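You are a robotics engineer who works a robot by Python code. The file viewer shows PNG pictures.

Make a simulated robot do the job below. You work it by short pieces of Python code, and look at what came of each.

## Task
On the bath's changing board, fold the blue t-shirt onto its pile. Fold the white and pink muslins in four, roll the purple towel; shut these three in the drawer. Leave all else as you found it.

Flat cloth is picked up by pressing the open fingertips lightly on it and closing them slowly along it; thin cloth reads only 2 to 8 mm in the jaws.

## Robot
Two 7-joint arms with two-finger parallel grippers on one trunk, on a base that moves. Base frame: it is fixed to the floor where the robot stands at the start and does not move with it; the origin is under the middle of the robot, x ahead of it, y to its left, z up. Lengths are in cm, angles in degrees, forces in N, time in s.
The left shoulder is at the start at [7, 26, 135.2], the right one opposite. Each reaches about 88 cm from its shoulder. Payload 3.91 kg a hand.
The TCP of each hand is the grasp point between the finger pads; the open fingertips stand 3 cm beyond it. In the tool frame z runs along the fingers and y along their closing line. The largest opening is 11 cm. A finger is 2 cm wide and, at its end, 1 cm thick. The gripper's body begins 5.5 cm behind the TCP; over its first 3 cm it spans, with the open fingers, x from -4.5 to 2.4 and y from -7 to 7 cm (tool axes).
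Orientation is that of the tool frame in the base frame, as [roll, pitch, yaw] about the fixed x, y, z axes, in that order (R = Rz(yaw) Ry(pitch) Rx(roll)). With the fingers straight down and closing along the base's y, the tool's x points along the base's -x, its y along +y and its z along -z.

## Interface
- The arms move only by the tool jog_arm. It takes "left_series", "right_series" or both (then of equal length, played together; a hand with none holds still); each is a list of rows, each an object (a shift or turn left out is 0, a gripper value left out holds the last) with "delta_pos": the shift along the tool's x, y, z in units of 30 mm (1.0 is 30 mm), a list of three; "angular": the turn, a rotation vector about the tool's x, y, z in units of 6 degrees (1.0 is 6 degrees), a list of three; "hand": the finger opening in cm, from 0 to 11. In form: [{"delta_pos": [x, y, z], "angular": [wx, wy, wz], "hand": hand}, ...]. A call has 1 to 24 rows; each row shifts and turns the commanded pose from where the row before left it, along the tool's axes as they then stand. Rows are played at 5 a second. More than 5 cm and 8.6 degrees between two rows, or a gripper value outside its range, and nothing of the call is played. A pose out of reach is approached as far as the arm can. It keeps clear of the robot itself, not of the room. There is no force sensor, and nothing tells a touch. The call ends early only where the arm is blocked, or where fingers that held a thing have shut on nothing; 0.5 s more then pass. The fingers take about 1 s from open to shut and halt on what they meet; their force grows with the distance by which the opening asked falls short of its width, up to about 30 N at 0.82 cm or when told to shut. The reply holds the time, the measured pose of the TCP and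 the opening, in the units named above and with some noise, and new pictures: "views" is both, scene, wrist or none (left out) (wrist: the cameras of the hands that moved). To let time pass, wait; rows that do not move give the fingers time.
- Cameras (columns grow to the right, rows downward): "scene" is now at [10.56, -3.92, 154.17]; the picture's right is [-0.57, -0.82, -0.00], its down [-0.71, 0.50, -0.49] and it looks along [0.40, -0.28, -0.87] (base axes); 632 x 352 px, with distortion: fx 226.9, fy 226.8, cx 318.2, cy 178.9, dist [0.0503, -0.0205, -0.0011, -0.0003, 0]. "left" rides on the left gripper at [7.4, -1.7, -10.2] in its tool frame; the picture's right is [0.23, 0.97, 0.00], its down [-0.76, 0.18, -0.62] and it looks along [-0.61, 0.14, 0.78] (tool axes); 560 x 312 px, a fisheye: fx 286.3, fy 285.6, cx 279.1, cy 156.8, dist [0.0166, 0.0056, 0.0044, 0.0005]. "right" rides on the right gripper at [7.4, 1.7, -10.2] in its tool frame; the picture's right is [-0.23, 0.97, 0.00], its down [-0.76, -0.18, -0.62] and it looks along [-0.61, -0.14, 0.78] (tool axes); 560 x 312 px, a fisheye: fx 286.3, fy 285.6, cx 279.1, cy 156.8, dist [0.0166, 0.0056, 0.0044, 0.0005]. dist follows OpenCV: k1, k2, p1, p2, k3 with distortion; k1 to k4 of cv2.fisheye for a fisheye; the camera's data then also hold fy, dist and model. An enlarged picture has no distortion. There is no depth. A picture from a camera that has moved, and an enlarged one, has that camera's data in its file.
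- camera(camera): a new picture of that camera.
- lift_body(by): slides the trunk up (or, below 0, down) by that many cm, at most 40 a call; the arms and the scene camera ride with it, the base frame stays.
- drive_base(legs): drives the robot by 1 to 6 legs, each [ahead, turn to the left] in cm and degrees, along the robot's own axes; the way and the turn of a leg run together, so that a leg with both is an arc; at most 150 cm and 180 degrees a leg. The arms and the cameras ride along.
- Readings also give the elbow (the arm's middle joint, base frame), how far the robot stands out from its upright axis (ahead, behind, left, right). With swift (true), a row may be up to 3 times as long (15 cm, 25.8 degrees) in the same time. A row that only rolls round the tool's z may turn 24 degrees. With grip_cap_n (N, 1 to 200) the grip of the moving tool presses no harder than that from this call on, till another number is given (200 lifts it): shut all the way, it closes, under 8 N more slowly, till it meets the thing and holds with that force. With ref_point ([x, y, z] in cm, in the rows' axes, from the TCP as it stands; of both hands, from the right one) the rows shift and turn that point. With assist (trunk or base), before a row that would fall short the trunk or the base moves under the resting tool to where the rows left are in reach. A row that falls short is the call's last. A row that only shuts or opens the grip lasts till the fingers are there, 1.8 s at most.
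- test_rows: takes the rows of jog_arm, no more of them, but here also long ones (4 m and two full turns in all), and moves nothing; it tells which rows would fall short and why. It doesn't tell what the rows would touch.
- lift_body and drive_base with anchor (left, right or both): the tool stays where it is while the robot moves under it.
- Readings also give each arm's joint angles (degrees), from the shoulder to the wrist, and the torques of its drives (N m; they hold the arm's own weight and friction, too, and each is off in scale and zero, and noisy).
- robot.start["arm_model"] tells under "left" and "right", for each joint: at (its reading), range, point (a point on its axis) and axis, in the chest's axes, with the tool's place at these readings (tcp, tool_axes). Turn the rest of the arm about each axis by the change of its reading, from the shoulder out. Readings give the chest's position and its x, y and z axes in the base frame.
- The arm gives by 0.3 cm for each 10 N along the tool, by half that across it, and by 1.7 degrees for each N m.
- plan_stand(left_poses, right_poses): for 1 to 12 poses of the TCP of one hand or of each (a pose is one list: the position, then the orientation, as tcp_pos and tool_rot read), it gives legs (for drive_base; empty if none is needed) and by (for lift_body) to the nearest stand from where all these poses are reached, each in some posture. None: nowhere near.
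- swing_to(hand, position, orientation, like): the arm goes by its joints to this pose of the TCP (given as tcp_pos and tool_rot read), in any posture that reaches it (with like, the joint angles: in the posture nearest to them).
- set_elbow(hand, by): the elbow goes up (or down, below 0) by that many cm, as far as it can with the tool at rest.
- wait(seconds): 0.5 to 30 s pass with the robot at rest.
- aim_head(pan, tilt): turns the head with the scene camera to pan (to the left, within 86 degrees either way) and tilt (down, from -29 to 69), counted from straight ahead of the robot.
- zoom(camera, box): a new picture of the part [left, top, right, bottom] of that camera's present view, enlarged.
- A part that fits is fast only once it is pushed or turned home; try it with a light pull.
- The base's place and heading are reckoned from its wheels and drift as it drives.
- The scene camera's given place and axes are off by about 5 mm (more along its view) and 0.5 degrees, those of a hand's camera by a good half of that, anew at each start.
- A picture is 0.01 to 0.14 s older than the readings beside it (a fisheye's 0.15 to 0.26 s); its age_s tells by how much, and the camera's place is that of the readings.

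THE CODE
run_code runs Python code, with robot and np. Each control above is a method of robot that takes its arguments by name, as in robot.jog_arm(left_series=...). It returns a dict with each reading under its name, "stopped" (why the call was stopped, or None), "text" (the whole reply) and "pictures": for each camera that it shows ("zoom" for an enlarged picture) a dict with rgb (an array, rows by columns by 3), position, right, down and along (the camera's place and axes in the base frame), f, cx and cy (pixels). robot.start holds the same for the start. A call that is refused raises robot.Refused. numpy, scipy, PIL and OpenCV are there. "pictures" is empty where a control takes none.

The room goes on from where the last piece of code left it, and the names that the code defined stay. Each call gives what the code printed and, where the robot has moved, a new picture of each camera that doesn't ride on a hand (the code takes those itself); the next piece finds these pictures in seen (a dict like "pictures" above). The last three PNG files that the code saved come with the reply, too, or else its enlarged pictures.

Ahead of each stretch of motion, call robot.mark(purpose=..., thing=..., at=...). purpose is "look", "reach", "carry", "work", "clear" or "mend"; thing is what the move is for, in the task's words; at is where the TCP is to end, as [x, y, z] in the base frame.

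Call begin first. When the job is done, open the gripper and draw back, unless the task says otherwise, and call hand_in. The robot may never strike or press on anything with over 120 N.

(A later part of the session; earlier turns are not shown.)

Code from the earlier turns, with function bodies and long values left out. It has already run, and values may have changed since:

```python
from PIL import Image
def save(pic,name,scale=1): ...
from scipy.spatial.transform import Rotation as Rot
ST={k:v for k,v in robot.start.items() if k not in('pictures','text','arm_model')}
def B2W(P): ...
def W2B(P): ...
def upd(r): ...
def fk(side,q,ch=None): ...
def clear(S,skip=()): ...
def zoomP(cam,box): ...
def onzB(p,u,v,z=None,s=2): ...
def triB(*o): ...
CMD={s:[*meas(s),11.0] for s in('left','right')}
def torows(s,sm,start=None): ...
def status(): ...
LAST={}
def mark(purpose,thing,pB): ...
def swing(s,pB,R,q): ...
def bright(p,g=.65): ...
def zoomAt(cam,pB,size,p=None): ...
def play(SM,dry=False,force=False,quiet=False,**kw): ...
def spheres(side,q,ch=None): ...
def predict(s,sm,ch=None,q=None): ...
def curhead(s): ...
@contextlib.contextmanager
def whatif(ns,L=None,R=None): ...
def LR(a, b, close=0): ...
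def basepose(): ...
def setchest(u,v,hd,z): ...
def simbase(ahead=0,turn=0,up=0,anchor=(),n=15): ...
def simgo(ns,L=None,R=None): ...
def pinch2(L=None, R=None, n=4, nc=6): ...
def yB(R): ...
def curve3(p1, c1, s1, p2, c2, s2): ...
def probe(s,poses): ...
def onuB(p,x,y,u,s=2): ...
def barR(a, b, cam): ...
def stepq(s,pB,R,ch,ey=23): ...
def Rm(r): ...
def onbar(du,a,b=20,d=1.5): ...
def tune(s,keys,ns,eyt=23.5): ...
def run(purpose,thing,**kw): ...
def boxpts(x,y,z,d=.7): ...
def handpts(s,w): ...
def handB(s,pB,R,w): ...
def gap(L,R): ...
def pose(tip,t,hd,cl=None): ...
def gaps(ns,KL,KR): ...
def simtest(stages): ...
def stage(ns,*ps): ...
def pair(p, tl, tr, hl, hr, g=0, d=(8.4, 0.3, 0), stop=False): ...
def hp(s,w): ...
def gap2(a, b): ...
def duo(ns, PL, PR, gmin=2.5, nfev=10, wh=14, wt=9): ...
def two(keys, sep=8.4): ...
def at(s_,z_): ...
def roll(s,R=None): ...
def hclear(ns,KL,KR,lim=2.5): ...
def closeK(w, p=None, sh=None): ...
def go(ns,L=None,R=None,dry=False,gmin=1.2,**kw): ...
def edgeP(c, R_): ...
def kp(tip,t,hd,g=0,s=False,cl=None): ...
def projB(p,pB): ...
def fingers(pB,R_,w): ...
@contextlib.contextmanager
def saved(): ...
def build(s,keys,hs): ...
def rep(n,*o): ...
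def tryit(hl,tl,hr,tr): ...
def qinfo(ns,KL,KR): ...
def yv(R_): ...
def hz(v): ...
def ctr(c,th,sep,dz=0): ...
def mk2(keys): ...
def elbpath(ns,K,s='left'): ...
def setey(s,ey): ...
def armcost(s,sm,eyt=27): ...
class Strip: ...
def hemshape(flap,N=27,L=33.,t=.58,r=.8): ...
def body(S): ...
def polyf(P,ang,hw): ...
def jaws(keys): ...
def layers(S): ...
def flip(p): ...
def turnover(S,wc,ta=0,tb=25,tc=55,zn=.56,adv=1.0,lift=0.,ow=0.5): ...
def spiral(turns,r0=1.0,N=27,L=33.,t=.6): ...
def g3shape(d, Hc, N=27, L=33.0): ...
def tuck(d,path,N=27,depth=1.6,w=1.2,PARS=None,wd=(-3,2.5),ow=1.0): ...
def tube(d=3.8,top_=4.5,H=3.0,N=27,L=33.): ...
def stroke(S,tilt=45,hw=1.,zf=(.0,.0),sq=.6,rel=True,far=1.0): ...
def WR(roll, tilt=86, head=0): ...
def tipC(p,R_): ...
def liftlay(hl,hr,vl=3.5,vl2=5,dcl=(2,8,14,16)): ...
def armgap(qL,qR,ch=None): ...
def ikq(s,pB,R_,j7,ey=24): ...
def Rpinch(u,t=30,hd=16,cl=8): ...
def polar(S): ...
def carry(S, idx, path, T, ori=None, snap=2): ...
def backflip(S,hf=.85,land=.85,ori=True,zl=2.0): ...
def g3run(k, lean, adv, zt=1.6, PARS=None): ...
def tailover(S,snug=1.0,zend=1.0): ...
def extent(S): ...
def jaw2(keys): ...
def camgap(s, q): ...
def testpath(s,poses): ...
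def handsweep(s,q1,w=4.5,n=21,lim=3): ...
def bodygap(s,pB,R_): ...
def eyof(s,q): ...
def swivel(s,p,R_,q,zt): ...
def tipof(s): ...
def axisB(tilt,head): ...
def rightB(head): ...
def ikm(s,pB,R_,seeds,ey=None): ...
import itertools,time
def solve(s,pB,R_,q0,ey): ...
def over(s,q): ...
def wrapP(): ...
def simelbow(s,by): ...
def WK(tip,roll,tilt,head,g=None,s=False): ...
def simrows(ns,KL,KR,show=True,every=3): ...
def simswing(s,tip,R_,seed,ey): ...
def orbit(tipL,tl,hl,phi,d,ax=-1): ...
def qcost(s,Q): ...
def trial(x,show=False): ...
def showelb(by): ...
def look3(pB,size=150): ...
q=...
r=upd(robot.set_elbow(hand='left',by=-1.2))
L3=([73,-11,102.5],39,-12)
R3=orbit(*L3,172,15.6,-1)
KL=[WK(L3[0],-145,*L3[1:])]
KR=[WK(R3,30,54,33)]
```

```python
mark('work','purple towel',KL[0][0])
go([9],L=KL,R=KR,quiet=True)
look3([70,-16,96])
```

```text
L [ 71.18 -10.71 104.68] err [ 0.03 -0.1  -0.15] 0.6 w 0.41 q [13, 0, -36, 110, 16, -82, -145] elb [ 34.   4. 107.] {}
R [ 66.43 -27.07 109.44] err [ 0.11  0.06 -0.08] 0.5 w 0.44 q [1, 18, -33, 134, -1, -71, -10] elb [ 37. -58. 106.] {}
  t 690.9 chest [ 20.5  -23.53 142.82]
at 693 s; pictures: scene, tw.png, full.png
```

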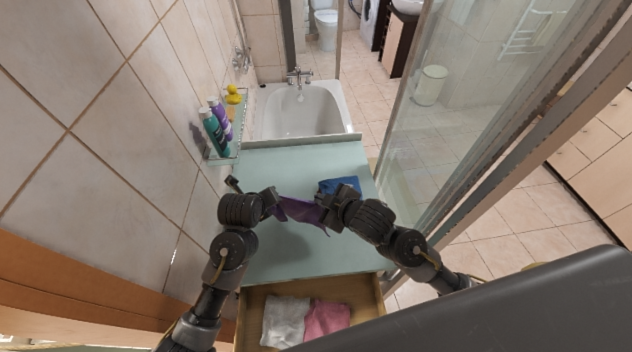

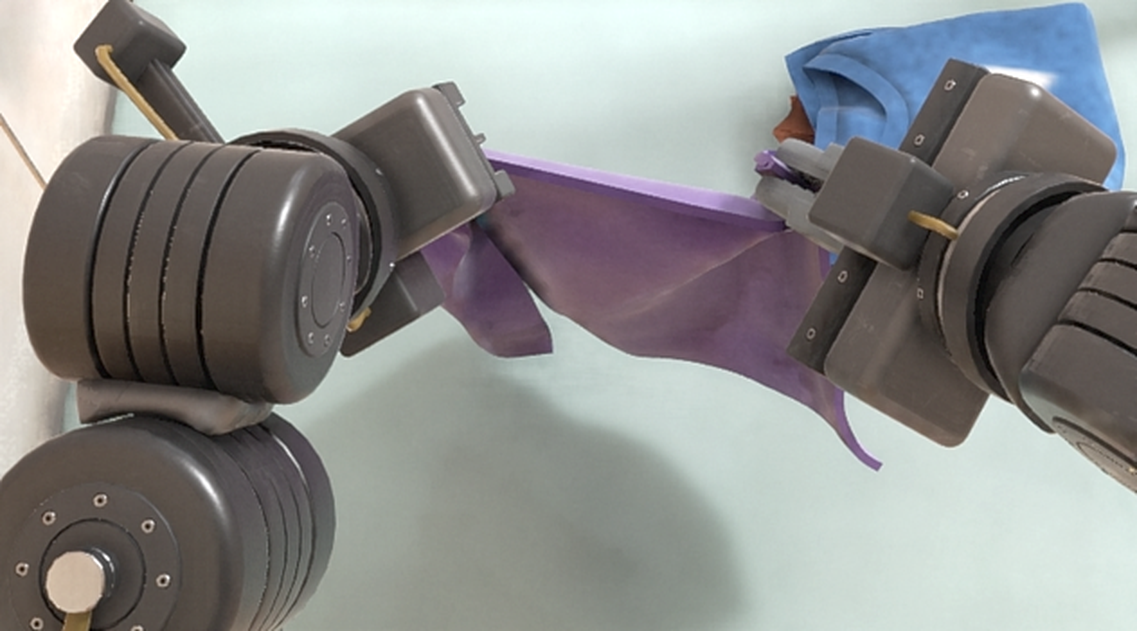

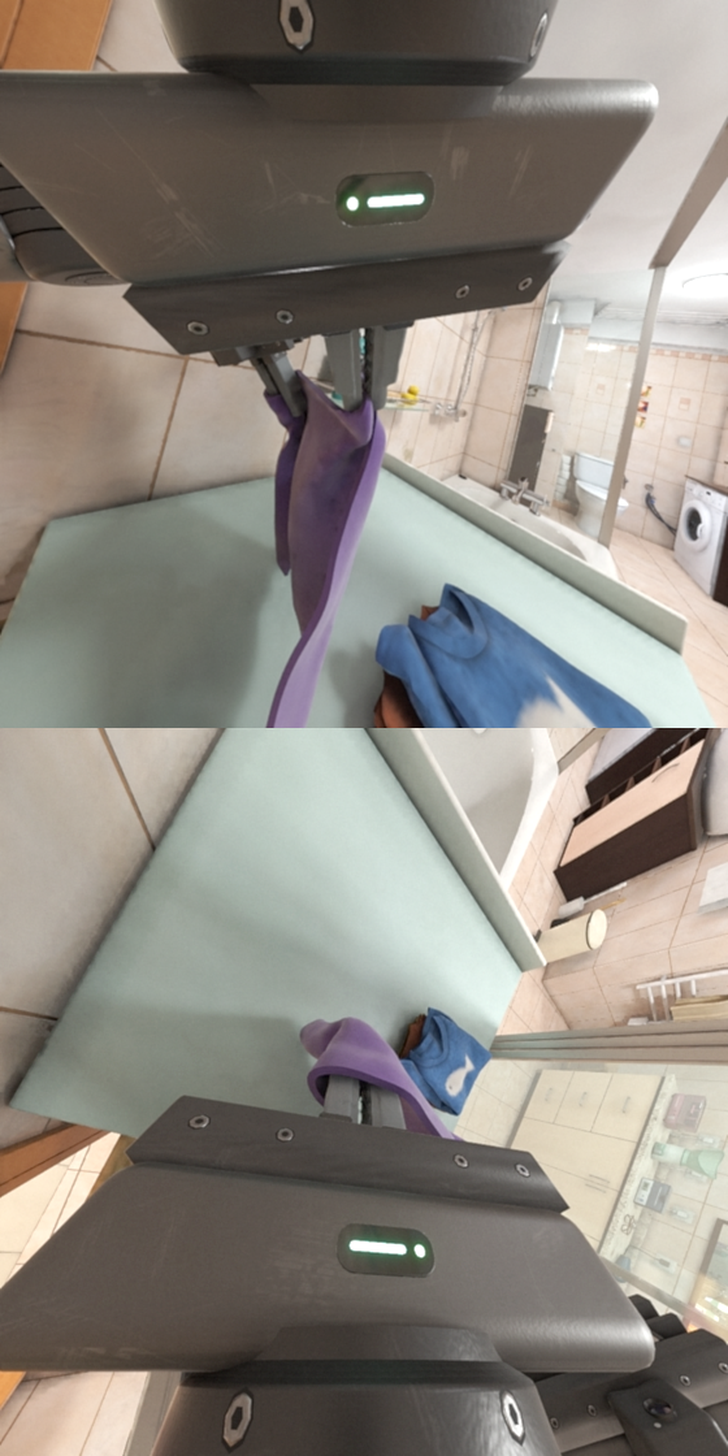

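```python
def zf(cam,box):
    # box in the flipped (upright) picture
    x0,y0,x1,y1=box;return flip(zoomP(cam,[560-x1,312-y1,560-x0,312-y0]))
def look4(pS=[70,-14,95],size=90,boxR=(160,120,352,312),sl=150):
    z=zoomAt('scene',pS,size);LAST['s']=z;save(bright(z,.7),'tw.png',1.8)
    a=zf('right',boxR);LAST['fr']=a;b=zoomAt('left',tipof('left'),sl);LAST['left']=b
    A,B_=bright(a,.7),bright(b,.8);B_=np.array(Image.fromarray(B_).resize((A.shape[0],A.shape[0])))
    save(np.hstack([A,B_]),'full.png',1.4)
look4()
```

```text
at 693 s; pictures: tw.png, full.png
```

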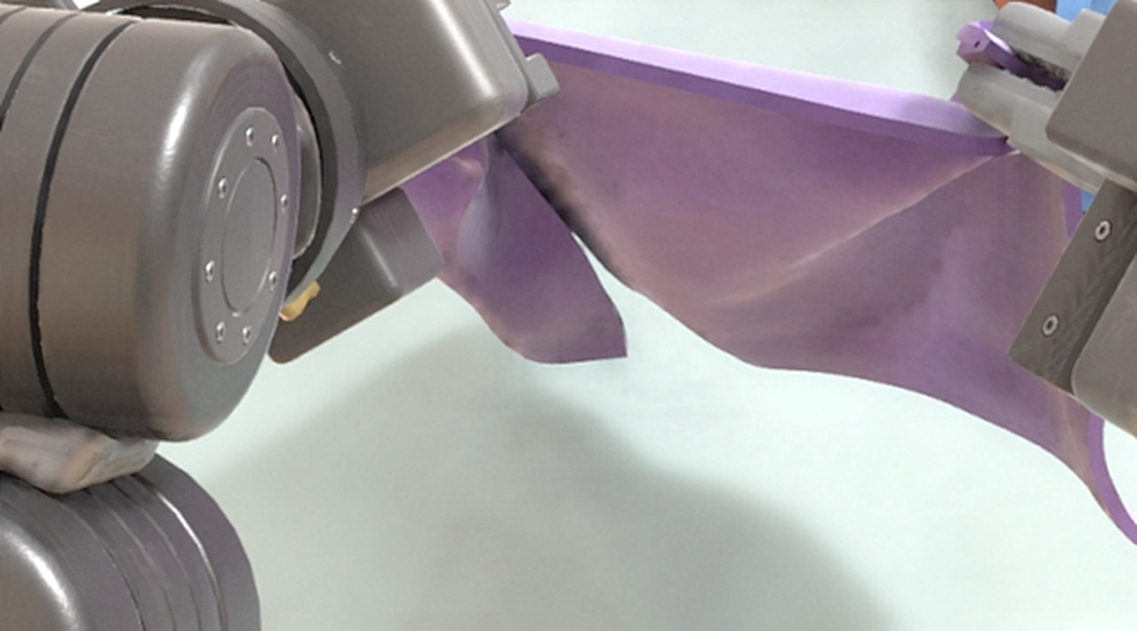

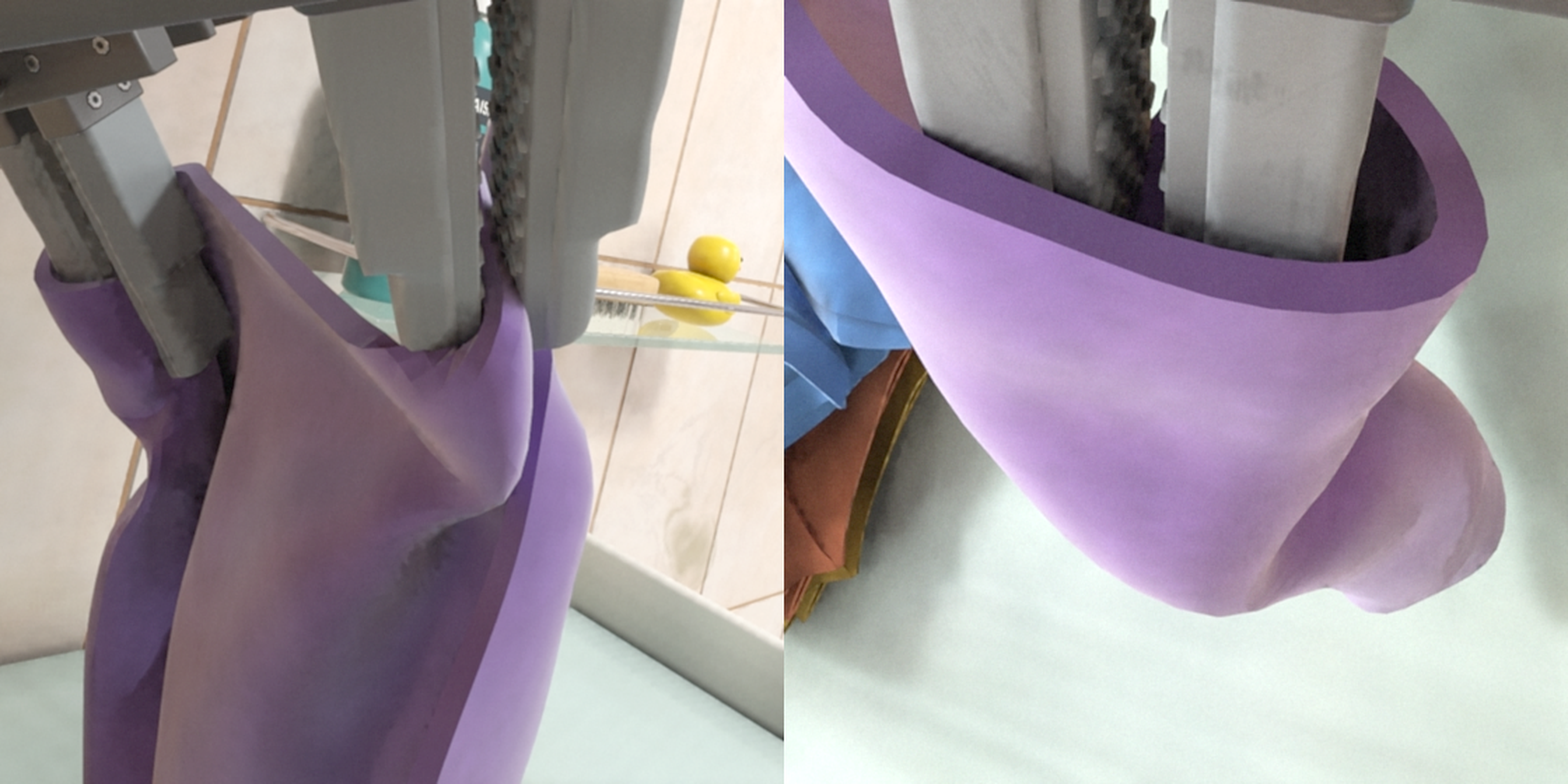

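```python
def dfor(roll):
    a=np.radians(roll+145);t=15.45-(min(a,1.22)*2.1+max(0,a-1.22)*2.6);return float(np.hypot(t,2.1 if a<1.22 else 2.6))
print([(r_,round(dfor(r_),1)) for r_ in range(-145,140,25)])
with saved():
  for ro,tr,hr in ((30,54,33),(30,62,45),(30,65,52),(50,62,45),(10,62,45),(0,68,50),(30,70,55)):
    RR_=WR(ro,tr,hr);o=[]
    for rl in (-20,5,30,55,80,105):
        d=max(dfor(rl),4.6);pR=tipC(orbit(*L3,172,d,-0.5),RR_);RL=WR(rl,*L3[1:])
        o.append(round(float(gap2((B2W(tipC(L3[0],RL)),RL,0.5),(B2W(pR),RR_,0.5))),1))
    q,e=solve('right',pR,RR_,ST['right_joint angles'],31)
    print((ro,tr,hr),o,q.round(0),W2B(fk('right',q)[2][3]).round(0),{k:v for k,v in clear(spheres('right',q)).items() if v[0]<5})
```

```text
[(-145, 15.6), (-120, 14.7), (-95, 13.8), (-70, 12.9), (-45, 11.8), (-20, 10.7), (5, 9.6), (30, 8.5), (55, 7.5), (80, 6.4), (105, 5.4), (130, 4.4)]
(30, 54, 33) [3.4, 2.8, 1.6, 0.2, 0.3, 0.3] [ 22.  12. -71. 120.  59. -71. -39.] [ 48. -50. 108.] {'post': (0.6, 5), 'glass': (3.4, 5)}
(30, 62, 45) [4.1, 3.4, 2.9, 0.6, 0.4, 0.3] [  4.  10. -34. 120. -10. -55. -13.] [ 38. -52. 106.] {}
(30, 65, 52) [4.3, 3.8, 3.1, 1.8, 0.2, 0.4] [  3.  10. -25. 119. -30. -47.  -5.] [ 38. -52. 106.] {}
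(50, 62, 45) [4.6, 4.1, 3.1, 0.8, 0.4, 0.1] [  4.  10. -34. 120. -10. -55. -33.] [ 38. -52. 106.] {}
(10, 62, 45) [3.6, 3.0, 2.3, 0.1, 0.3, 0.2] [  4.  10. -34. 120. -10. -55.   7.] [ 38. -52. 106.] {}
(0, 68, 50) [3.9, 3.3, 2.4, 0.6, 0.3, 0.6] [  1.  10. -27. 118. -21. -43.  19.] [ 36. -52. 105.] {}
(30, 70, 55) [4.3, 3.9, 3.2, 2.6, 0.9, 1.2] [  1.   9. -21. 116. -33. -37.  -8.] [ 36. -52. 105.] {}
at 693 s; pictures: none, as the robot has not moved
```

```python
def wind(r0,r1,o0,o1,n,phi=172,ax=-0.5,dd=0,Lp=None):
    Lp=L3 if Lp is None else Lp;SM={'left':[],'right':[]};p0=tipof('right');off=p0-orbit(*Lp,phi,dfor(r0),ax)
    for i in range(1,n+1):
        t=i/n;t=0.5*t+0.5*(3*t*t-2*t**3);rl=r0+(r1-r0)*t;RL=WR(rl,*Lp[1:]);SM['left'].append((B2W(tipC(Lp[0],RL)),RL,0.0))
        RR_=WR(*(np.array(o0)+(np.array(o1)-np.array(o0))*t));SM['right'].append((B2W(tipC(orbit(*Lp,phi,dfor(rl)+dd*t,ax)+off*(1-t),RR_)),RR_,0.0))
    print('gap',[round(float(gap2(a,b)),1) for a,b in list(zip(SM['left'],SM['right']))[1::2]])
    return SM
SM=wind(-145,-45,(30,54,33),(30,62,44),15)
mark('work','purple towel',W2B(SM['right'][-1][0]))
play(SM)
look4()
```

```text
gap [8.0, 8.0, 8.0, 8.0, 8.0, 7.9, 7.0]
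rows 15 max step 0.3 cm 8.3 deg
  left q [14, -7, -40, 107, 60, -81, -88] ikerr 0.01 dq 5 maxJ5 60 elb [ 35.  -1. 107.] {}
  right q [6, 26, -39, 127, -11, -53, 2] ikerr 0.01 dq 4 maxJ5 11 elb [ 40. -61. 108.] {'post': (2.6, 8)}
  test: every row is in reach
STOPPED: stopped in row 15 (left hand): the arm was blocked (arm near the robot's body); the commanded pose is now the measured one []
L [ 71.07 -10.76 104.68] err [0. 0. 0.] 0.0 w 0.41 q [14, -8, -38, 107, 60, -81, -98] elb [ 35.  -2. 107.] {}
R [ 67.12 -24.04 108.6 ] err [0. 0. 0.] 0.0 w 0.41 q [5, 25, -38, 128, -9, -54, 0] elb [ 40. -61. 108.] {'post': (3.3, 8)}
  t 696.4 chest [ 20.36 -23.42 142.83]
Traceback (most recent call last):
  File "code417", line 10, in <module>
    play(SM)
    ~~~~^^^^
  File "code28", line 39, in play
    resync(*SM);status();raise RuntimeError('stopped')
                         ^^^^^^^^^^^^^^^^^^^^^^^^^^^^^
RuntimeError: stopped
at 697 s; pictures: scene
```

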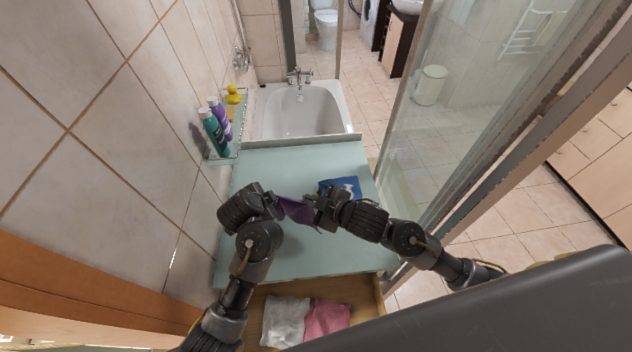

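```python
def rollof(s):
    R_=CMD[s][1];a=W2B(R_[:,2]);t=np.degrees(np.arccos(-a[2]));hd=np.degrees(np.arctan2(a[1],a[0]))
    return round(float(-Rot.from_matrix(WR(0,t,hd).T@R_).as_rotvec(degrees=True)[2]),1),round(float(t),1),round(float(hd),1)
print(rollof('left'),rollof('right'),tipof('left').round(1),tipof('right').round(1),eyof('left',np.array(ST['left_joint angles'])),CMD['left'][2],CMD['right'][2])
look4()
```

```text
(-52.9, 38.7, -12.7) (29.8, 62.0, 42.8) [ 72.9 -11.2 102.3] [ 69.1 -22.2 107.2] -0.7 0 0
at 699 s; pictures: tw.png, full.png
```

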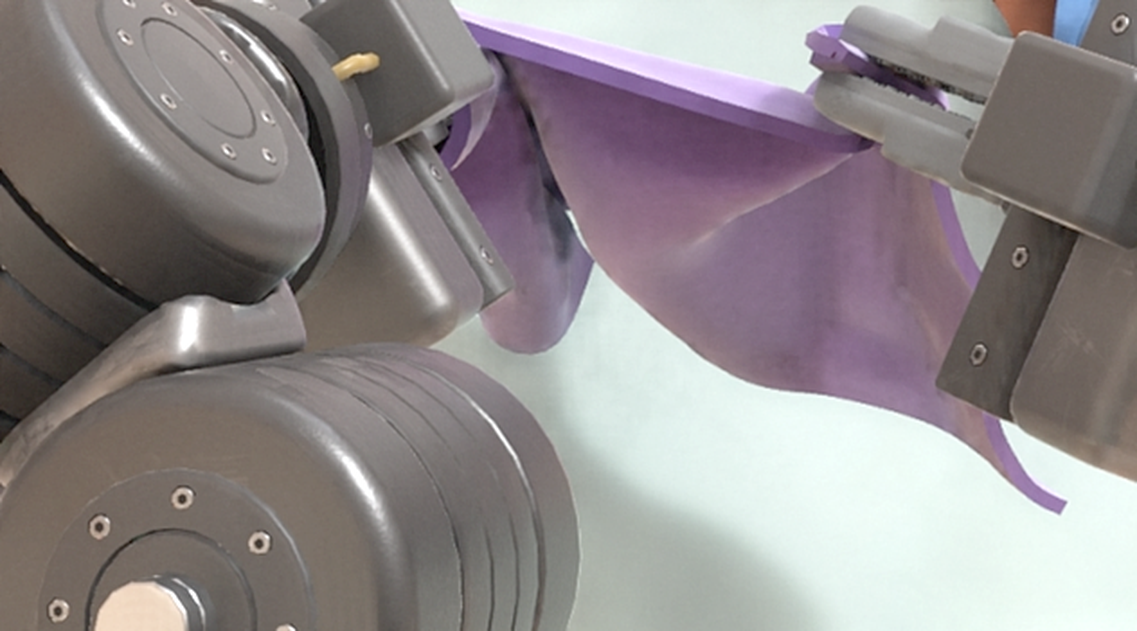

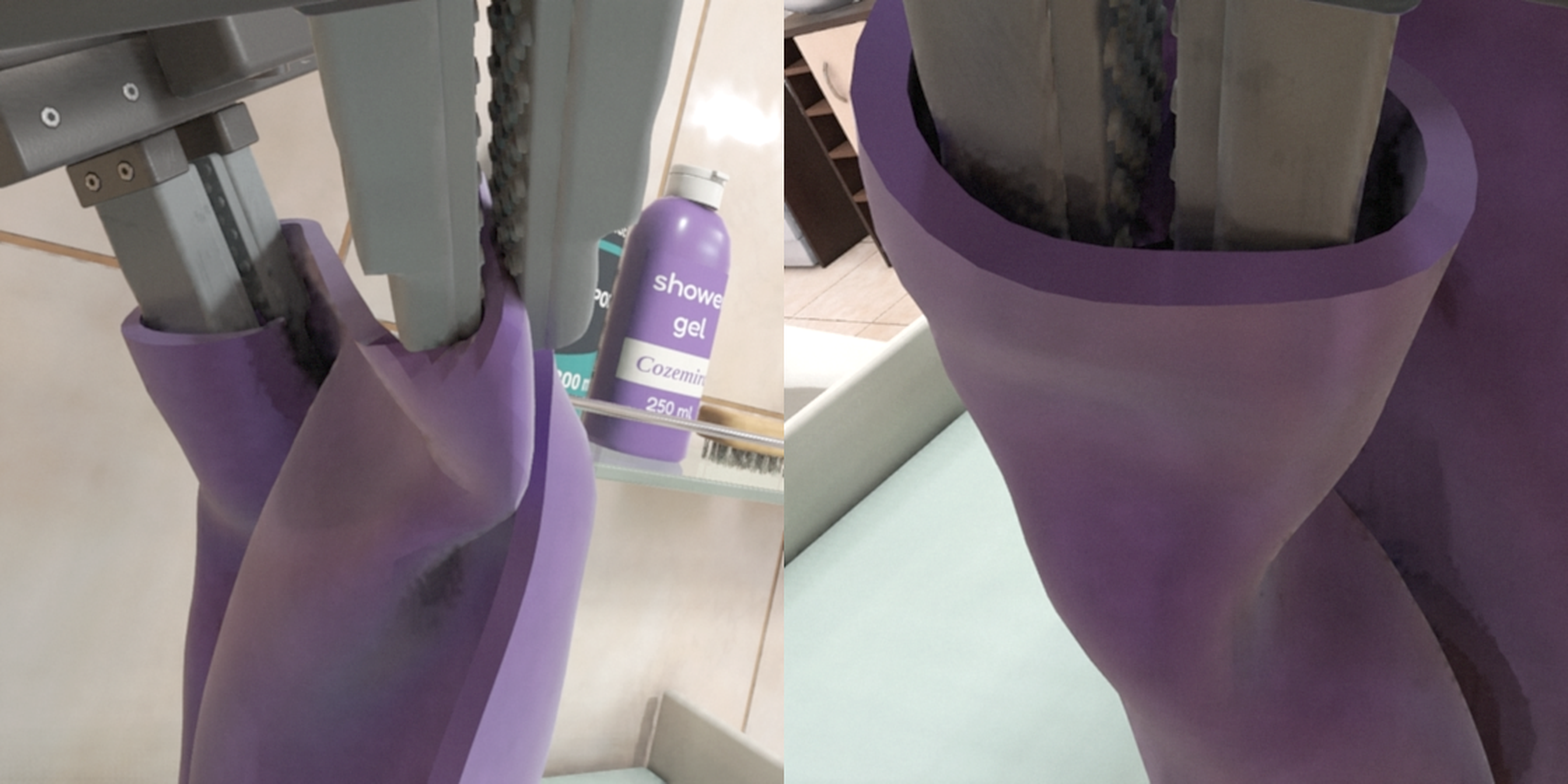

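```python
def wind2(r1,L1_,o1,n,phi=172,ax=-0.5,dd=0,ease=True):
    r0,t0_,h0=rollof('left');o0=np.array(rollof('right'));pl0=tipof('left');SM={'left':[],'right':[]};off=tipof('right')-orbit(pl0,t0_,h0,phi,dfor(r0),ax)
    for i in range(1,n+1):
        t=i/n;t=0.5*t+0.5*(3*t*t-2*t**3);rl=r0+(r1-r0)*t;Lp=(pl0+(np.array(L1_[0])-pl0)*t,t0_+(L1_[1]-t0_)*t,h0+(L1_[2]-h0)*t)
        RL=WR(rl,*Lp[1:]);SM['left'].append((B2W(tipC(Lp[0],RL)),RL,0.0))
        RR_=WR(*(o0+(np.array(o1)-o0)*t));SM['right'].append((B2W(tipC(orbit(*Lp,phi,dfor(rl)+dd*t,ax)+off*(1-t),RR_)),RR_,0.0))
    return SM
def simSM(SM,every=3):
    Qs={};o={}
    for s in SM: Qs[s],e,w=predict(s,SM[s]);o[s]=(round(float(e),2),w)
    n=len(SM['left'])
    for i in sorted(set(list(range(every-1,n,every))+[n-1])):
        f=lambda s:'%s m%.1f el%s'%(Qs[s][i].round(0).astype(int).tolist(),eyof(s,Qs[s][i]),W2B(fk(s,Qs[s][i])[2][3]).round(0).astype(int).tolist())
        print('  %2d L%s R%s gap%.1f'%(i,f('left'),f('right'),gap2(SM['left'][i],SM['right'][i])))
    print('  ',o,[round(float(max(np.linalg.norm(r['angular']) for r in torows(s,SM[s])))*6,1) for s in SM])
    for s in SM: ST[s+'_joint angles']=Qs[s][-1].tolist();CMD[s]=list(SM[s][-1])
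for L1_ in (([73,-11,102.5],39,-22),([73,-11,102.5],44,-22),([73,-10,102.5],42,-18),([73,-11,102.5],42,-28)):
    with saved():
        print(L1_);simelbow('right',-2);simSM(wind2(30,L1_,(30,65,46),12))
```

```text
([73, -11, 102.5], 39, -22)
  elbow [ -1.  16. -24. 128. -23. -54.  -2.] 0.0 [ 36. -56. 106.] m 15.3 clear 3.6 arm (8.0, 9, 13)
   2 L[12, -7, -35, 108, 45, -81, -71] m-0.0 el[34, -1, 107] R[-1, 14, -25, 127, -21, -53, -5] m14.4 el[35, -56, 106] gap5.3
   5 L[9, -8, -26, 110, 14, -82, -28] m-0.0 el[32, -1, 106] R[-2, 13, -25, 126, -20, -52, -8] m13.3 el[34, -54, 106] gap3.9
   8 L[11, -9, -11, 108, -46, -82, 41] m-0.0 el[34, -1, 107] R[-2, 11, -26, 125, -18, -51, -11] m12.2 el[34, -53, 105] gap3.4
  11 L[14, -9, -6, 106, -65, -81, 72] m-0.0 el[36, -1, 107] R[-2, 10, -27, 124, -18, -50, -13] m11.6 el[34, -53, 105] gap3.2
   {'left': (0.01, {}), 'right': (0.01, {})} [7.9, 0.5]
([73, -11, 102.5], 44, -22)
  elbow [ -1.  16. -24. 128. -23. -54.  -2.] 0.0 [ 36. -56. 106.] m 15.3 clear 3.6 arm (8.0, 9, 13)
   2 L[10, -7, -33, 109, 38, -80, -67] m-0.0 el[33, -1, 107] R[-2, 14, -25, 127, -21, -53, -5] m14.4 el[35, -55, 106] gap5.3
   5 L[7, -8, -23, 111, 6, -79, -23] m-0.0 el[31, -2, 106] R[-2, 12, -25, 126, -19, -52, -9] m13.1 el[34, -54, 106] gap3.9
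   8 L[7, -8, -14, 110, -23, -77, 20] m-0.0 el[31, -2, 106] R[-3, 11, -26, 125, -18, -51, -12] m12.0 el[33, -53, 105] gap3.3
  11 L[7, -9, -10, 110, -35, -75, 45] m-0.0 el[32, -1, 106] R[-3, 10, -27, 124, -17, -50, -14] m11.3 el[33, -53, 105] gap3.1
   {'left': (0.01, {}), 'right': (0.01, {})} [7.9, 0.5]
([73, -10, 102.5], 42, -18)
  elbow [ -1.  16. -24. 128. -23. -54.  -2.] 0.0 [ 36. -56. 106.] m 15.3 clear 3.6 arm (8.0, 9, 13)
   2 L[12, -7, -35, 109, 46, -80, -71] m-0.0 el[34, -1, 107] R[-1, 14, -25, 127, -21, -53, -5] m14.3 el[35, -55, 106] gap5.3
   5 L[9, -7, -29, 110, 26, -80, -36] m-0.0 el[32, -1, 106] R[-2, 12, -26, 125, -19, -52, -9] m12.8 el[34, -54, 105] gap3.9
   8 L[7, -8, -21, 111, 2, -79, 4] m-0.0 el[31, -2, 106] R[-2, 10, -27, 124, -18, -51, -12] m11.6 el[34, -53, 105] gap3.2
  11 L[7, -8, -16, 111, -14, -78, 31] m-0.0 el[31, -2, 106] R[-2, 9, -27, 123, -17, -50, -14] m10.8 el[34, -52, 105] gap3.1
   {'left': (0.01, {}), 'right': (0.01, {})} [8.2, 0.5]
([73, -11, 102.5], 42, -28)
  elbow [ -1.  16. -24. 128. -23. -54.  -2.] 0.0 [ 36. -56. 106.] m 15.3 clear 3.6 arm (8.0, 9, 13)
   2 L[10, -7, -31, 109, 30, -81, -62] m-0.0 el[33, -1, 106] R[-2, 14, -25, 127, -21, -53, -6] m14.2 el[35, -55, 106] gap5.3
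   5 L[9, -9, -13, 109, -34, -80, 6] m-0.0 el[33, -1, 106] R[-3, 12, -26, 126, -18, -52, -10] m12.6 el[34, -54, 105] gap3.9
   8 L[13, -9, -5, 107, -64, -77, 50] m0.0 el[35, -1, 107] R[-4, 10, -27, 125, -16, -51, -14] m11.2 el[33, -53, 105] gap3.6
  11 L[15, -10, -2, 106, -74, -75, 71] m0.1 el[36, -1, 108] R[-4, 8, -27, 124, -15, -50, -16] m10.4 el[32, -52, 105] gap3.2
   {'left': (0.01, {}), 'right': (0.01, {})} [7.5, 0.5]
at 699 s; pictures: none, as the robot has not moved
```

```python
def spinplan(r1,tl,hl,ey,phi=172,ax=-0.5,dd=0,j7=None):
    tr=tipof('right');tip=tr-orbit([0,0,0],tl,hl,phi,dfor(r1)+dd,ax);R_=WR(r1,tl,hl);q0=np.array(ST['left_joint angles'],float);r0=rollof('left')[0]
    seed=q0.copy();seed[6]+=(r1-r0)%360;pB=tipC(tip,R_);q1,e=solve('left',pB,R_,seed,ey);o=[]
    for t in np.linspace(0,1,5):
        q=q0+(q1-q0)*t;p,Rq=fk('left',q)[:2];d=tr-W2B(p-Rq[:,2]);a=W2B(Rq[:,2])
        o.append('d%.1f(%.1f) ax%.1f m%.1f g%.1f'%(np.linalg.norm(d),dfor(r0+(r1-r0)*t),d@a,eyof('left',q),gap2((p,Rq,.5),tuple(CMD['right']))))
    print(tip.round(1),q1.round(0),round(e,2),W2B(fk('left',q1)[2][3]).round(0),{k:v for k,v in clear(spheres('left',q1)).items() if v[0]<6},'arm',armgap(q1,ST['right_joint angles']));print('    ',' | '.join(o))
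    return pB,R_,q1
for tl,hl,ey in ((39,-16,23),(39,-18,23),(38,-20,23),(36,-18,23)):
    spinplan(30,tl,hl,ey)
```

```text
[ 73.2 -14.7 102.9] [ 15.  -2. -37. 108.   7. -82.  36.] 0.01 [ 35.   2. 107.] {'wall': (5.1, 5)} arm (4.8, 15, 13)
     d11.9(12.2) ax-0.6 m-0.7 g7.4 | d11.2(11.2) ax-0.5 m0.3 g4.8 | d10.3(10.3) ax-0.5 m1.3 g4.2 | d9.4(9.4) ax-0.5 m2.3 g3.3 | d8.5(8.5) ax-0.5 m3.3 g3.0
[ 73.5 -14.8 102.9] [ 16.  -2. -28. 107. -31. -82.  64.] 0.01 [ 36.   3. 107.] {'wall': (4.3, 5)} arm (5.2, 15, 13)
     d11.9(12.2) ax-0.6 m-0.7 g7.4 | d11.2(11.2) ax-0.6 m0.3 g4.7 | d10.2(10.3) ax-0.5 m1.3 g4.4 | d9.2(9.4) ax-0.5 m2.5 g3.3 | d8.5(8.5) ax-0.5 m3.6 g3.0
[ 73.7 -14.9 102.9] [ 22.  -3. -24. 103. -64. -80.  93.] 0.0 [ 40.   3. 109.] {'wall': (2.6, 5)} arm (5.5, 15, 13)
     d11.9(12.2) ax-0.6 m-0.7 g7.4 | d11.0(11.2) ax-0.7 m0.5 g4.5 | d9.9(10.3) ax-0.7 m1.9 g3.9 | d8.5(9.4) ax-0.6 m3.4 g3.1 | d8.5(8.5) ax-0.5 m4.8 g3.1
[ 73.3 -14.7 102.9] [ 14.  -5. -31. 107.  -7. -86.  41.] 0.26 [ 35.   1. 107.] {} arm (5.0, 15, 13)
     d11.9(12.2) ax-0.6 m-0.7 g7.4 | d11.0(11.2) ax-0.5 m-0.1 g4.7 | d10.0(10.3) ax-0.4 m0.4 g4.2 | d9.1(9.4) ax-0.4 m1.0 g3.3 | d8.5(8.5) ax-0.6 m1.6 g3.0
at 699 s; pictures: none, as the robot has not moved
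```

```python
pB,R_,q1=spinplan(30,39,-15.2,23)
mark('work','purple towel',pB)
swing('left',pB,R_,q1)
look4([70,-17,95],boxR=(130,120,322,312))
```

```text
[ 73.1 -14.6 102.9] [ 15.  -2. -41. 108.  20. -83.  28.] 0.01 [ 35.   2. 107.] {'wall': (4.9, 5)} arm (4.7, 15, 13)
     d11.9(12.2) ax-0.6 m-0.7 g7.4 | d11.1(11.2) ax-0.5 m0.3 g4.8 | d10.3(10.3) ax-0.5 m1.3 g4.1 | d9.4(9.4) ax-0.5 m2.3 g3.3 | d8.5(8.5) ax-0.5 m3.3 g3.0
L [ 71.33 -14.11 105.29] err [ 0.03 -0.01  0.01] 0.2 w 0.39 q [15, -2, -41, 108, 18, -83, 28] elb [ 35.   2. 107.] {}
R [ 67.13 -24.11 108.57] err [ 0.01 -0.07 -0.03] 0.1 w 0.41 q [5, 25, -38, 128, -9, -54, 0] elb [ 40. -61. 108.] {'post': (3.3, 8)}
  t 702.2 chest [ 20.39 -23.45 142.84]
at 704 s; pictures: scene, tw.png, full.png
```

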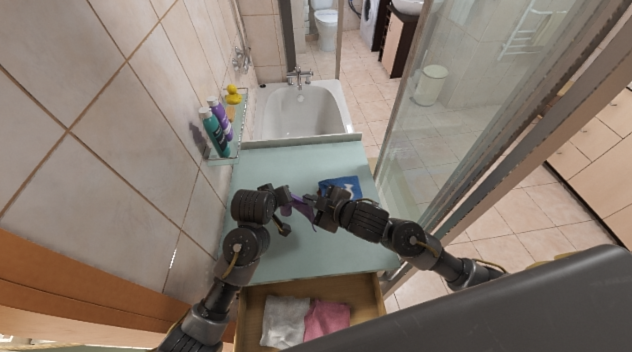

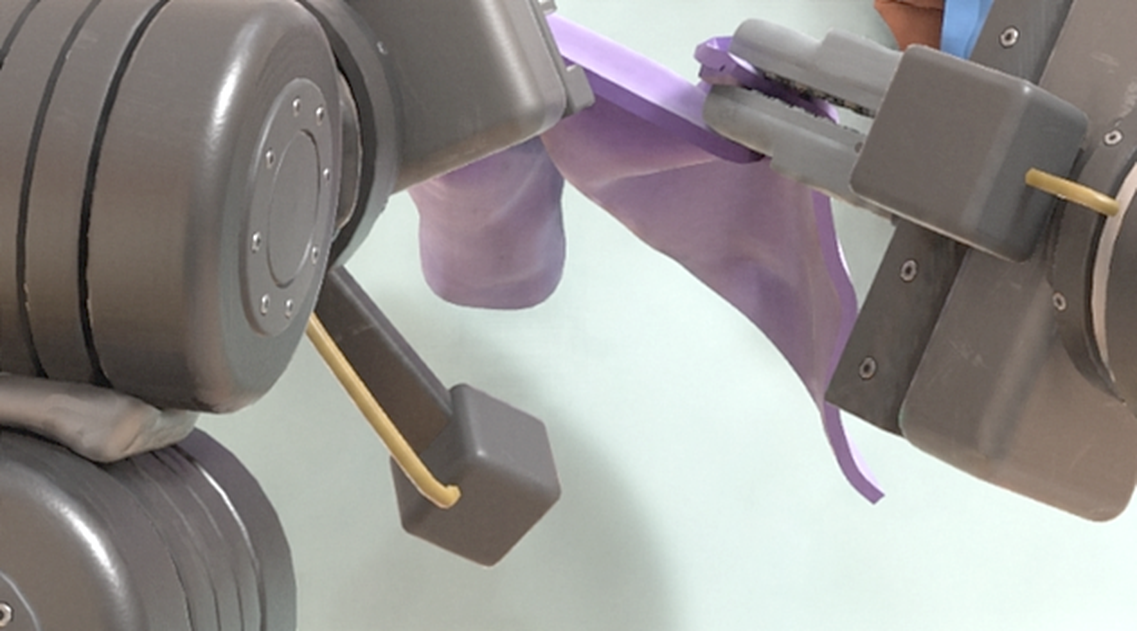

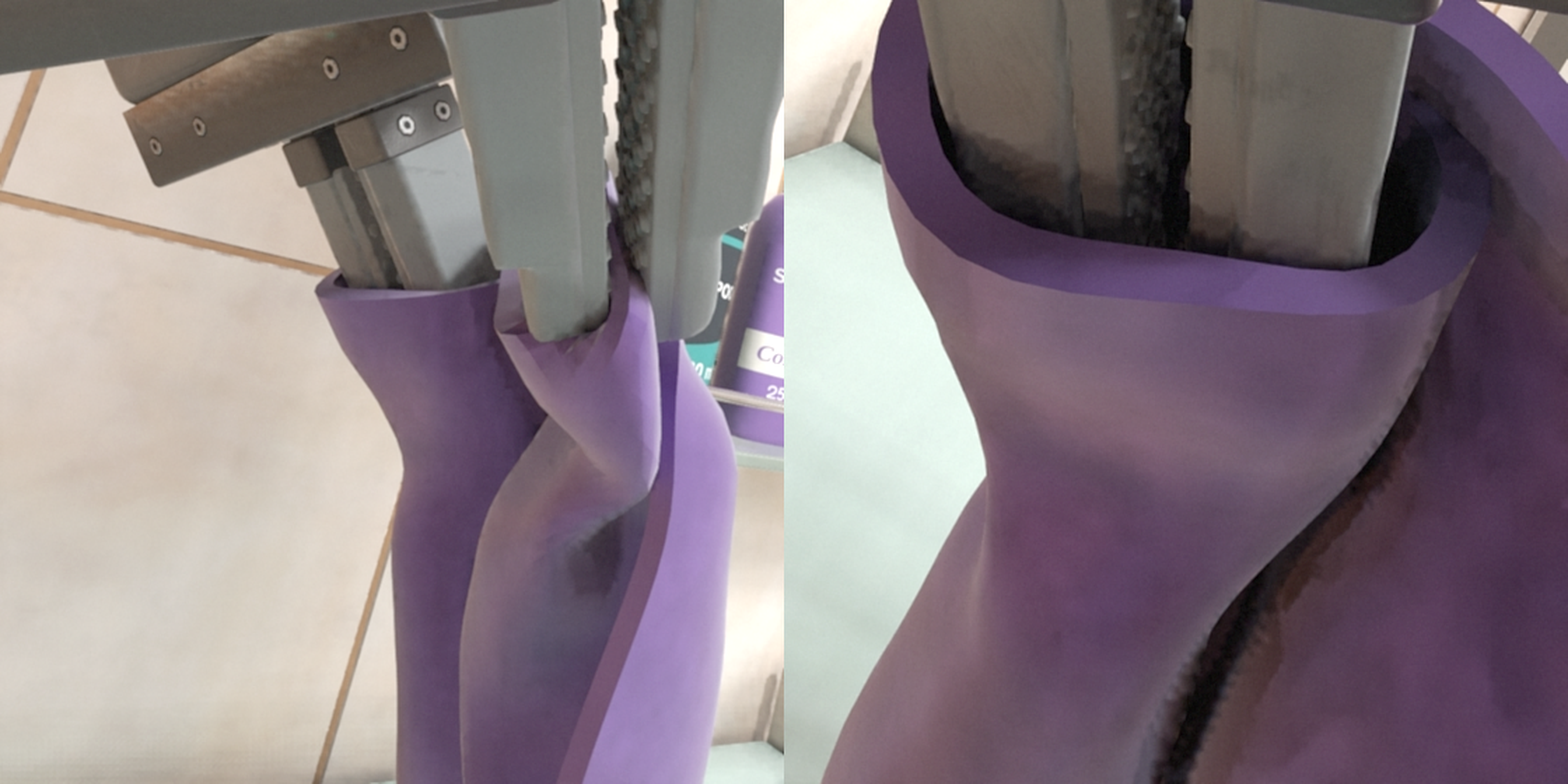

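```python
a=flip(zoomP('right',[0,0,560,312]));b=flip(zoomP('left',[0,0,560,312]));LAST['fr']=a;LAST['fl']=b
save(np.vstack([bright(a,.75),bright(b,.75)]),'full.png',1.4)
z=zoomAt('scene',[70,-18,90],130);LAST['s']=z;save(bright(z,.7),'tw.png',1.8)
```

```text
at 704 s; pictures: full.png, tw.png
```

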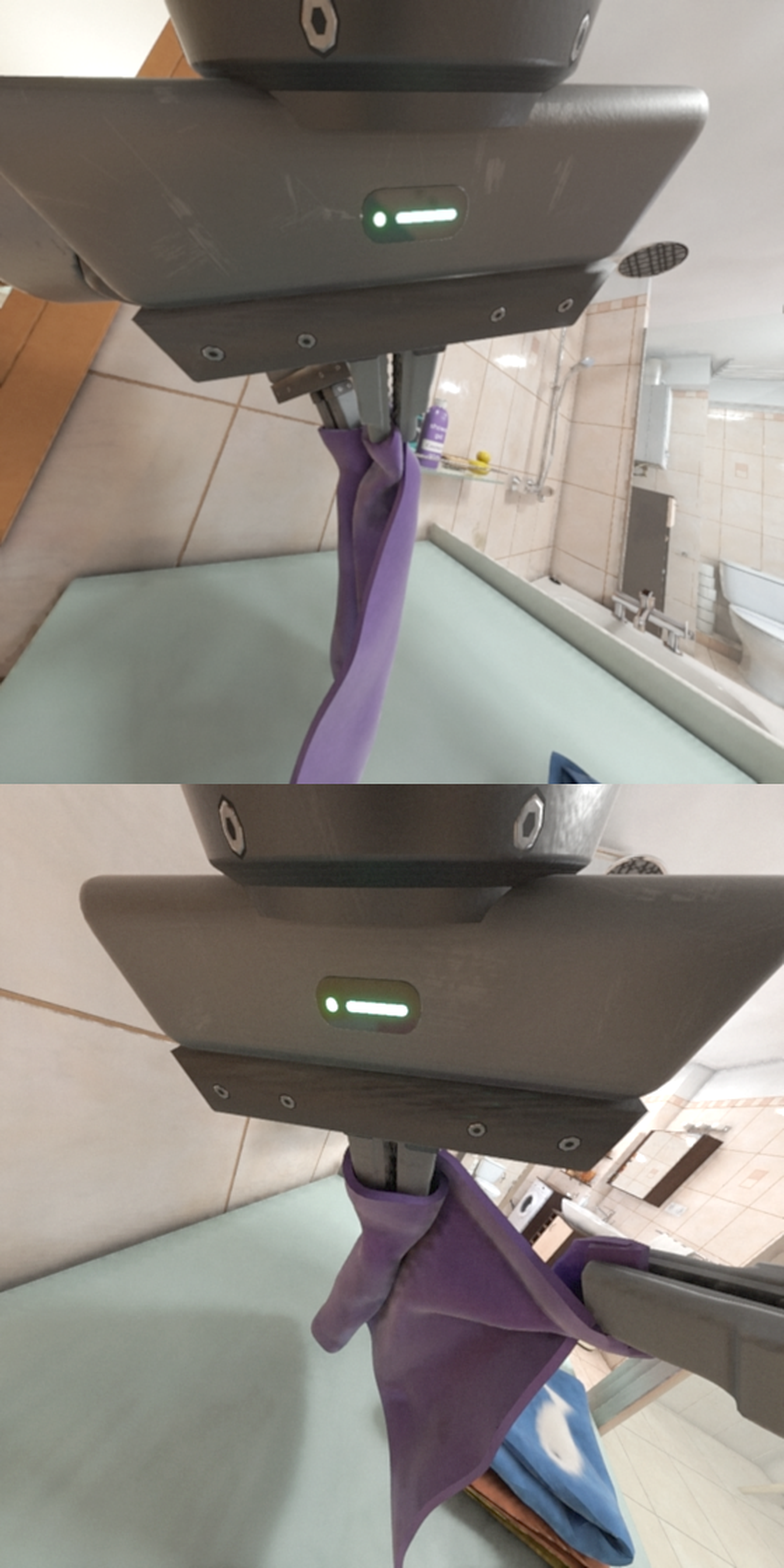

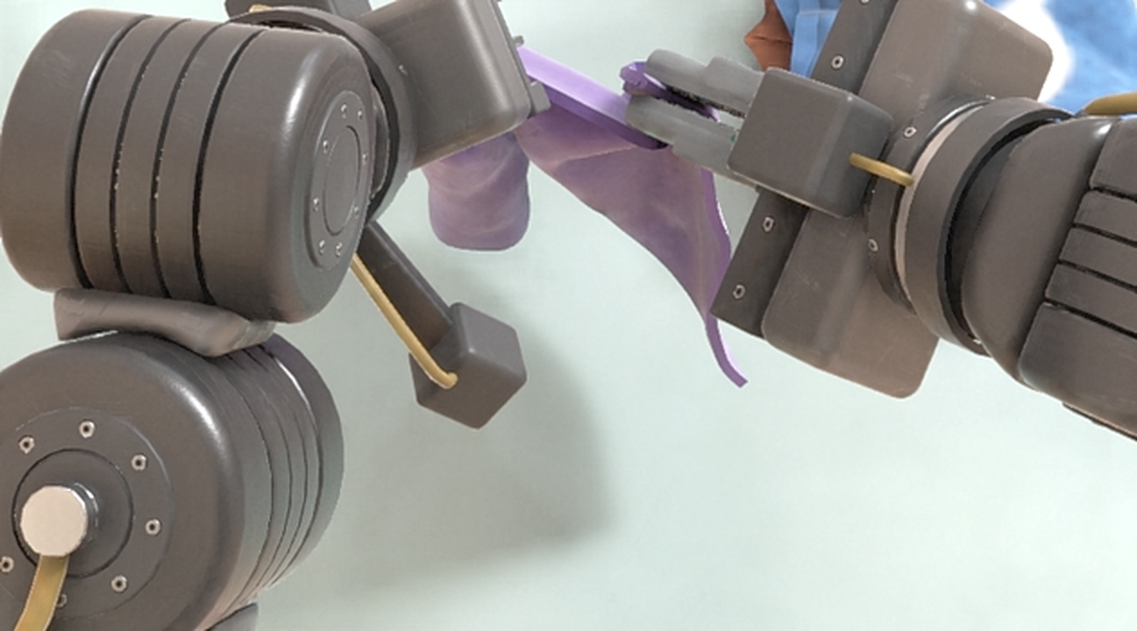

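```python
print(triB((LAST['s'],480,245,1.8),(LAST['fl'],330,563,1.4)))
print('tail corner on z=82',onzB(LAST['s'],742,382,82,1.8).round(1),'tube w',onzB(LAST['s'],430,210,83,1.8).round(1),onzB(LAST['s'],528,210,83,1.8).round(1))
best=[]
tr0=tipof('right')
for ro,tr,hr in itertools.product((10,30,50,70),(66,72,78),(45,55,62)):
    RR_=WR(ro,tr,hr);o=[]
    for rl in (30,55,70,85,100,115):
        tip=tr0-orbit([0,0,0],39,-16,172,dfor(rl),-0.3);RL=WR(rl,39,-16)
        o.append(round(float(gap2((B2W(tipC(tip,RL)),RL,0.5),(B2W(tipC(tr0,RR_)),RR_,0.5))),1))
    best.append((min(o[:4]),min(o),(ro,tr,hr),o))
for b in sorted(best,reverse=True)[:14]: 
    RR_=WR(*b[2]);q,e=solve('right',tipC(tr0+[0,2,0],RR_),RR_,ST['right_joint angles'],31);print(b,q.round(0),W2B(fk('right',q)[2][3]).round(0))
```

```text
(array([ 73.2 , -14.82,  90.25]), array([0.44, 0.44]))
tail corner on z=82 [ 70.2 -24.7  82. ] tube w [ 79.6 -11.3  83. ] [ 79.1 -15.8  83. ]
(3.1, 3.0, (30, 78, 62), [3.5, 4.1, 3.1, 3.1, 3.1, 3.0]) [ -2.   8.  -3. 114. -53. -20.  -7.] [ 34. -52. 105.]
(2.9, 2.8, (50, 78, 62), [3.5, 3.8, 3.3, 2.9, 2.8, 3.0]) [ -2.   8.  -3. 114. -53. -20. -27.] [ 34. -52. 105.]
(2.8, 2.7, (70, 78, 62), [3.2, 3.8, 2.9, 2.8, 2.9, 2.7]) [ -2.   8.  -3. 114. -53. -20. -47.] [ 34. -52. 105.]
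(2.8, 2.7, (10, 78, 62), [3.1, 3.5, 3.0, 2.8, 2.7, 3.1]) [ -2.   8.  -3. 114. -53. -20.  13.] [ 34. -52. 105.]
(2.3, 2.2, (30, 72, 62), [3.5, 4.0, 2.3, 2.3, 2.2, 2.8]) [  1.   8.  -3. 117. -58. -28.  -1.] [ 36. -52. 105.]
(2.3, 2.1, (50, 78, 55), [3.5, 3.4, 2.4, 2.3, 2.1, 2.8]) [ -6.   8.  -9. 117. -40. -24. -31.] [ 32. -53. 105.]
(2.2, 2.2, (30, 78, 55), [3.4, 3.3, 2.4, 2.2, 2.5, 2.9]) [ -6.   8.  -9. 117. -40. -24. -11.] [ 32. -53. 105.]
(2.1, 2.1, (10, 78, 55), [3.1, 2.7, 2.1, 2.1, 2.3, 2.9]) [ -6.   8.  -9. 117. -40. -24.   9.] [ 32. -53. 105.]
(2.0, 2.0, (70, 78, 55), [3.2, 3.6, 2.0, 2.1, 2.4, 2.2]) [ -6.   8.  -9. 117. -40. -24. -51.] [ 32. -53. 105.]
(2.0, 2.0, (70, 72, 62), [3.2, 3.5, 2.3, 2.0, 2.0, 2.0]) [  1.   8.  -3. 117. -58. -28. -41.] [ 36. -52. 105.]
(2.0, 2.0, (50, 72, 62), [3.5, 3.8, 2.6, 2.0, 2.0, 2.8]) [  1.   8.  -3. 117. -58. -28. -21.] [ 36. -52. 105.]
(2.0, 1.8, (10, 72, 62), [3.1, 2.9, 2.6, 2.0, 1.8, 3.0]) [  1.   8.  -3. 117. -58. -28.  19.] [ 36. -52. 105.]
(1.5, 1.5, (30, 72, 55), [3.4, 3.2, 1.6, 1.5, 1.6, 2.4]) [ -3.   8.  -9. 120. -45. -33.  -5.] [ 34. -53. 105.]
(1.5, 1.4, (30, 66, 62), [3.5, 3.9, 1.6, 1.5, 1.4, 1.9]) [  4.   8.  -4. 119. -65. -35.   6.] [ 38. -52. 106.]
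at 704 s; pictures: none, as the robot has not moved
```

```python
def swingpath(s,pB,R_,q1,n=7):
    q0=np.array(ST[s+'_joint angles'],float);o=[];oth='right' if s=='left' else 'left';worst={}
    for t in np.linspace(0,1,n):
        q=q0+(q1-q0)*t;p,Rq=fk(s,q)[:2];c=(p,Rq,CMD[s][2]);a,b=(c,tuple(CMD[oth])) if s=='left' else (tuple(CMD[oth]),c)
        d=W2B(b[0]+3*b[1][:,2])-W2B(a[0]-a[1][:,2])
        o.append('%s d%.1f ax%.1f m%.0f g%.1f'%(W2B(p+3*Rq[:,2]).round(1).tolist(),np.linalg.norm(d),d@W2B(a[1][:,2]),eyof(s,q),gap2(a,b)))
        for k,(dd,j) in clear(spheres(s,q)[:-2]).items():
            if dd<min(5,worst.get(k,(99,))[0]): worst[k]=(dd,j)
    print(q1.round(0),W2B(fk(s,q1)[2][3]).round(0),worst);print('   '+'\n   '.join(o))
RR_=WR(30,78,61);tpR=tr0+[0.4,1.6,-0.2]
for ey in (33,36):
    qR,e=solve('right',tipC(tpR,RR_),RR_,ST['right_joint angles'],ey);swingpath('right',tipC(tpR,RR_),RR_,qR)
with saved():
    simelbow('right',-2.5);simrows([5],None,[(tipC(tpR,RR_),RR_,None)],every=1)
```

```text
[ -2.  11.  -7. 114. -48. -19.  -7.] [ 35. -54. 106.] {'post': (2.0, 8), 'glass': (2.7, 9)}
   [69.0, -22.2, 107.2] d8.5 ax-0.6 m20 g2.9
   [69.9, -21.4, 107.6] d7.7 ax-0.5 m19 g2.3
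   [70.4, -20.9, 107.8] d7.1 ax-0.3 m18 g2.1
   [70.6, -20.5, 107.7] d6.8 ax-0.2 m17 g2.2
   [70.6, -20.4, 107.5] d6.6 ax-0.2 m16 g2.4
   [70.2, -20.4, 107.3] d6.6 ax-0.2 m14 g2.6
   [69.5, -20.6, 107.0] d6.9 ax-0.4 m13 g2.9
[ -1.  16. -14. 115. -40. -18.  -5.] [ 36. -57. 106.] {'post': (1.0, 8), 'glass': (2.6, 9)}
   [69.0, -22.2, 107.2] d8.5 ax-0.6 m20 g2.9
   [69.7, -21.5, 107.4] d7.8 ax-0.4 m20 g2.5
   [70.2, -21.0, 107.5] d7.3 ax-0.3 m19 g2.3
   [70.3, -20.7, 107.4] d6.9 ax-0.2 m18 g2.4
   [70.3, -20.5, 107.3] d6.7 ax-0.1 m18 g2.5
   [70.0, -20.5, 107.2] d6.7 ax-0.2 m17 g2.7
   [69.5, -20.7, 107.0] d6.9 ax-0.4 m16 g2.9
  elbow [ -2.  12. -20. 128. -27. -54.  -3.] 0.0 [ 34. -54. 106.] m 13.2 clear 3.6 arm (4.7, 15, 13)
   0 L R[-2, 14, -20, 126, -29, -48, -1] m14 el[35, -56, 106] d8.3 ax-0.5 gap2.9 arm5.0
   1 L R[-2, 16, -19, 124, -31, -40, -1] m16 el[35, -57, 106] d7.9 ax-0.4 gap2.9 arm5.5
   2 L R[-1, 18, -19, 120, -33, -30, -1] m17 el[36, -58, 107] d7.4 ax-0.4 gap2.9 arm6.1
   3 L R[0, 20, -19, 117, -34, -22, -2] m18 el[36, -59, 107] d7.1 ax-0.4 gap2.9 arm6.6
   4 L R[0, 20, -19, 115, -35, -17, -3] m18 el[37, -59, 107] d6.9 ax-0.4 gap2.9 arm6.9
   {'left': (0.0, {}), 'right': (0.0, {'post': (0.2, 8), 'glass': (2.6, 8)})} steps [(0.0, 0.0), (0.4, 6.1)]
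at 704 s; pictures: none, as the robot has not moved
```

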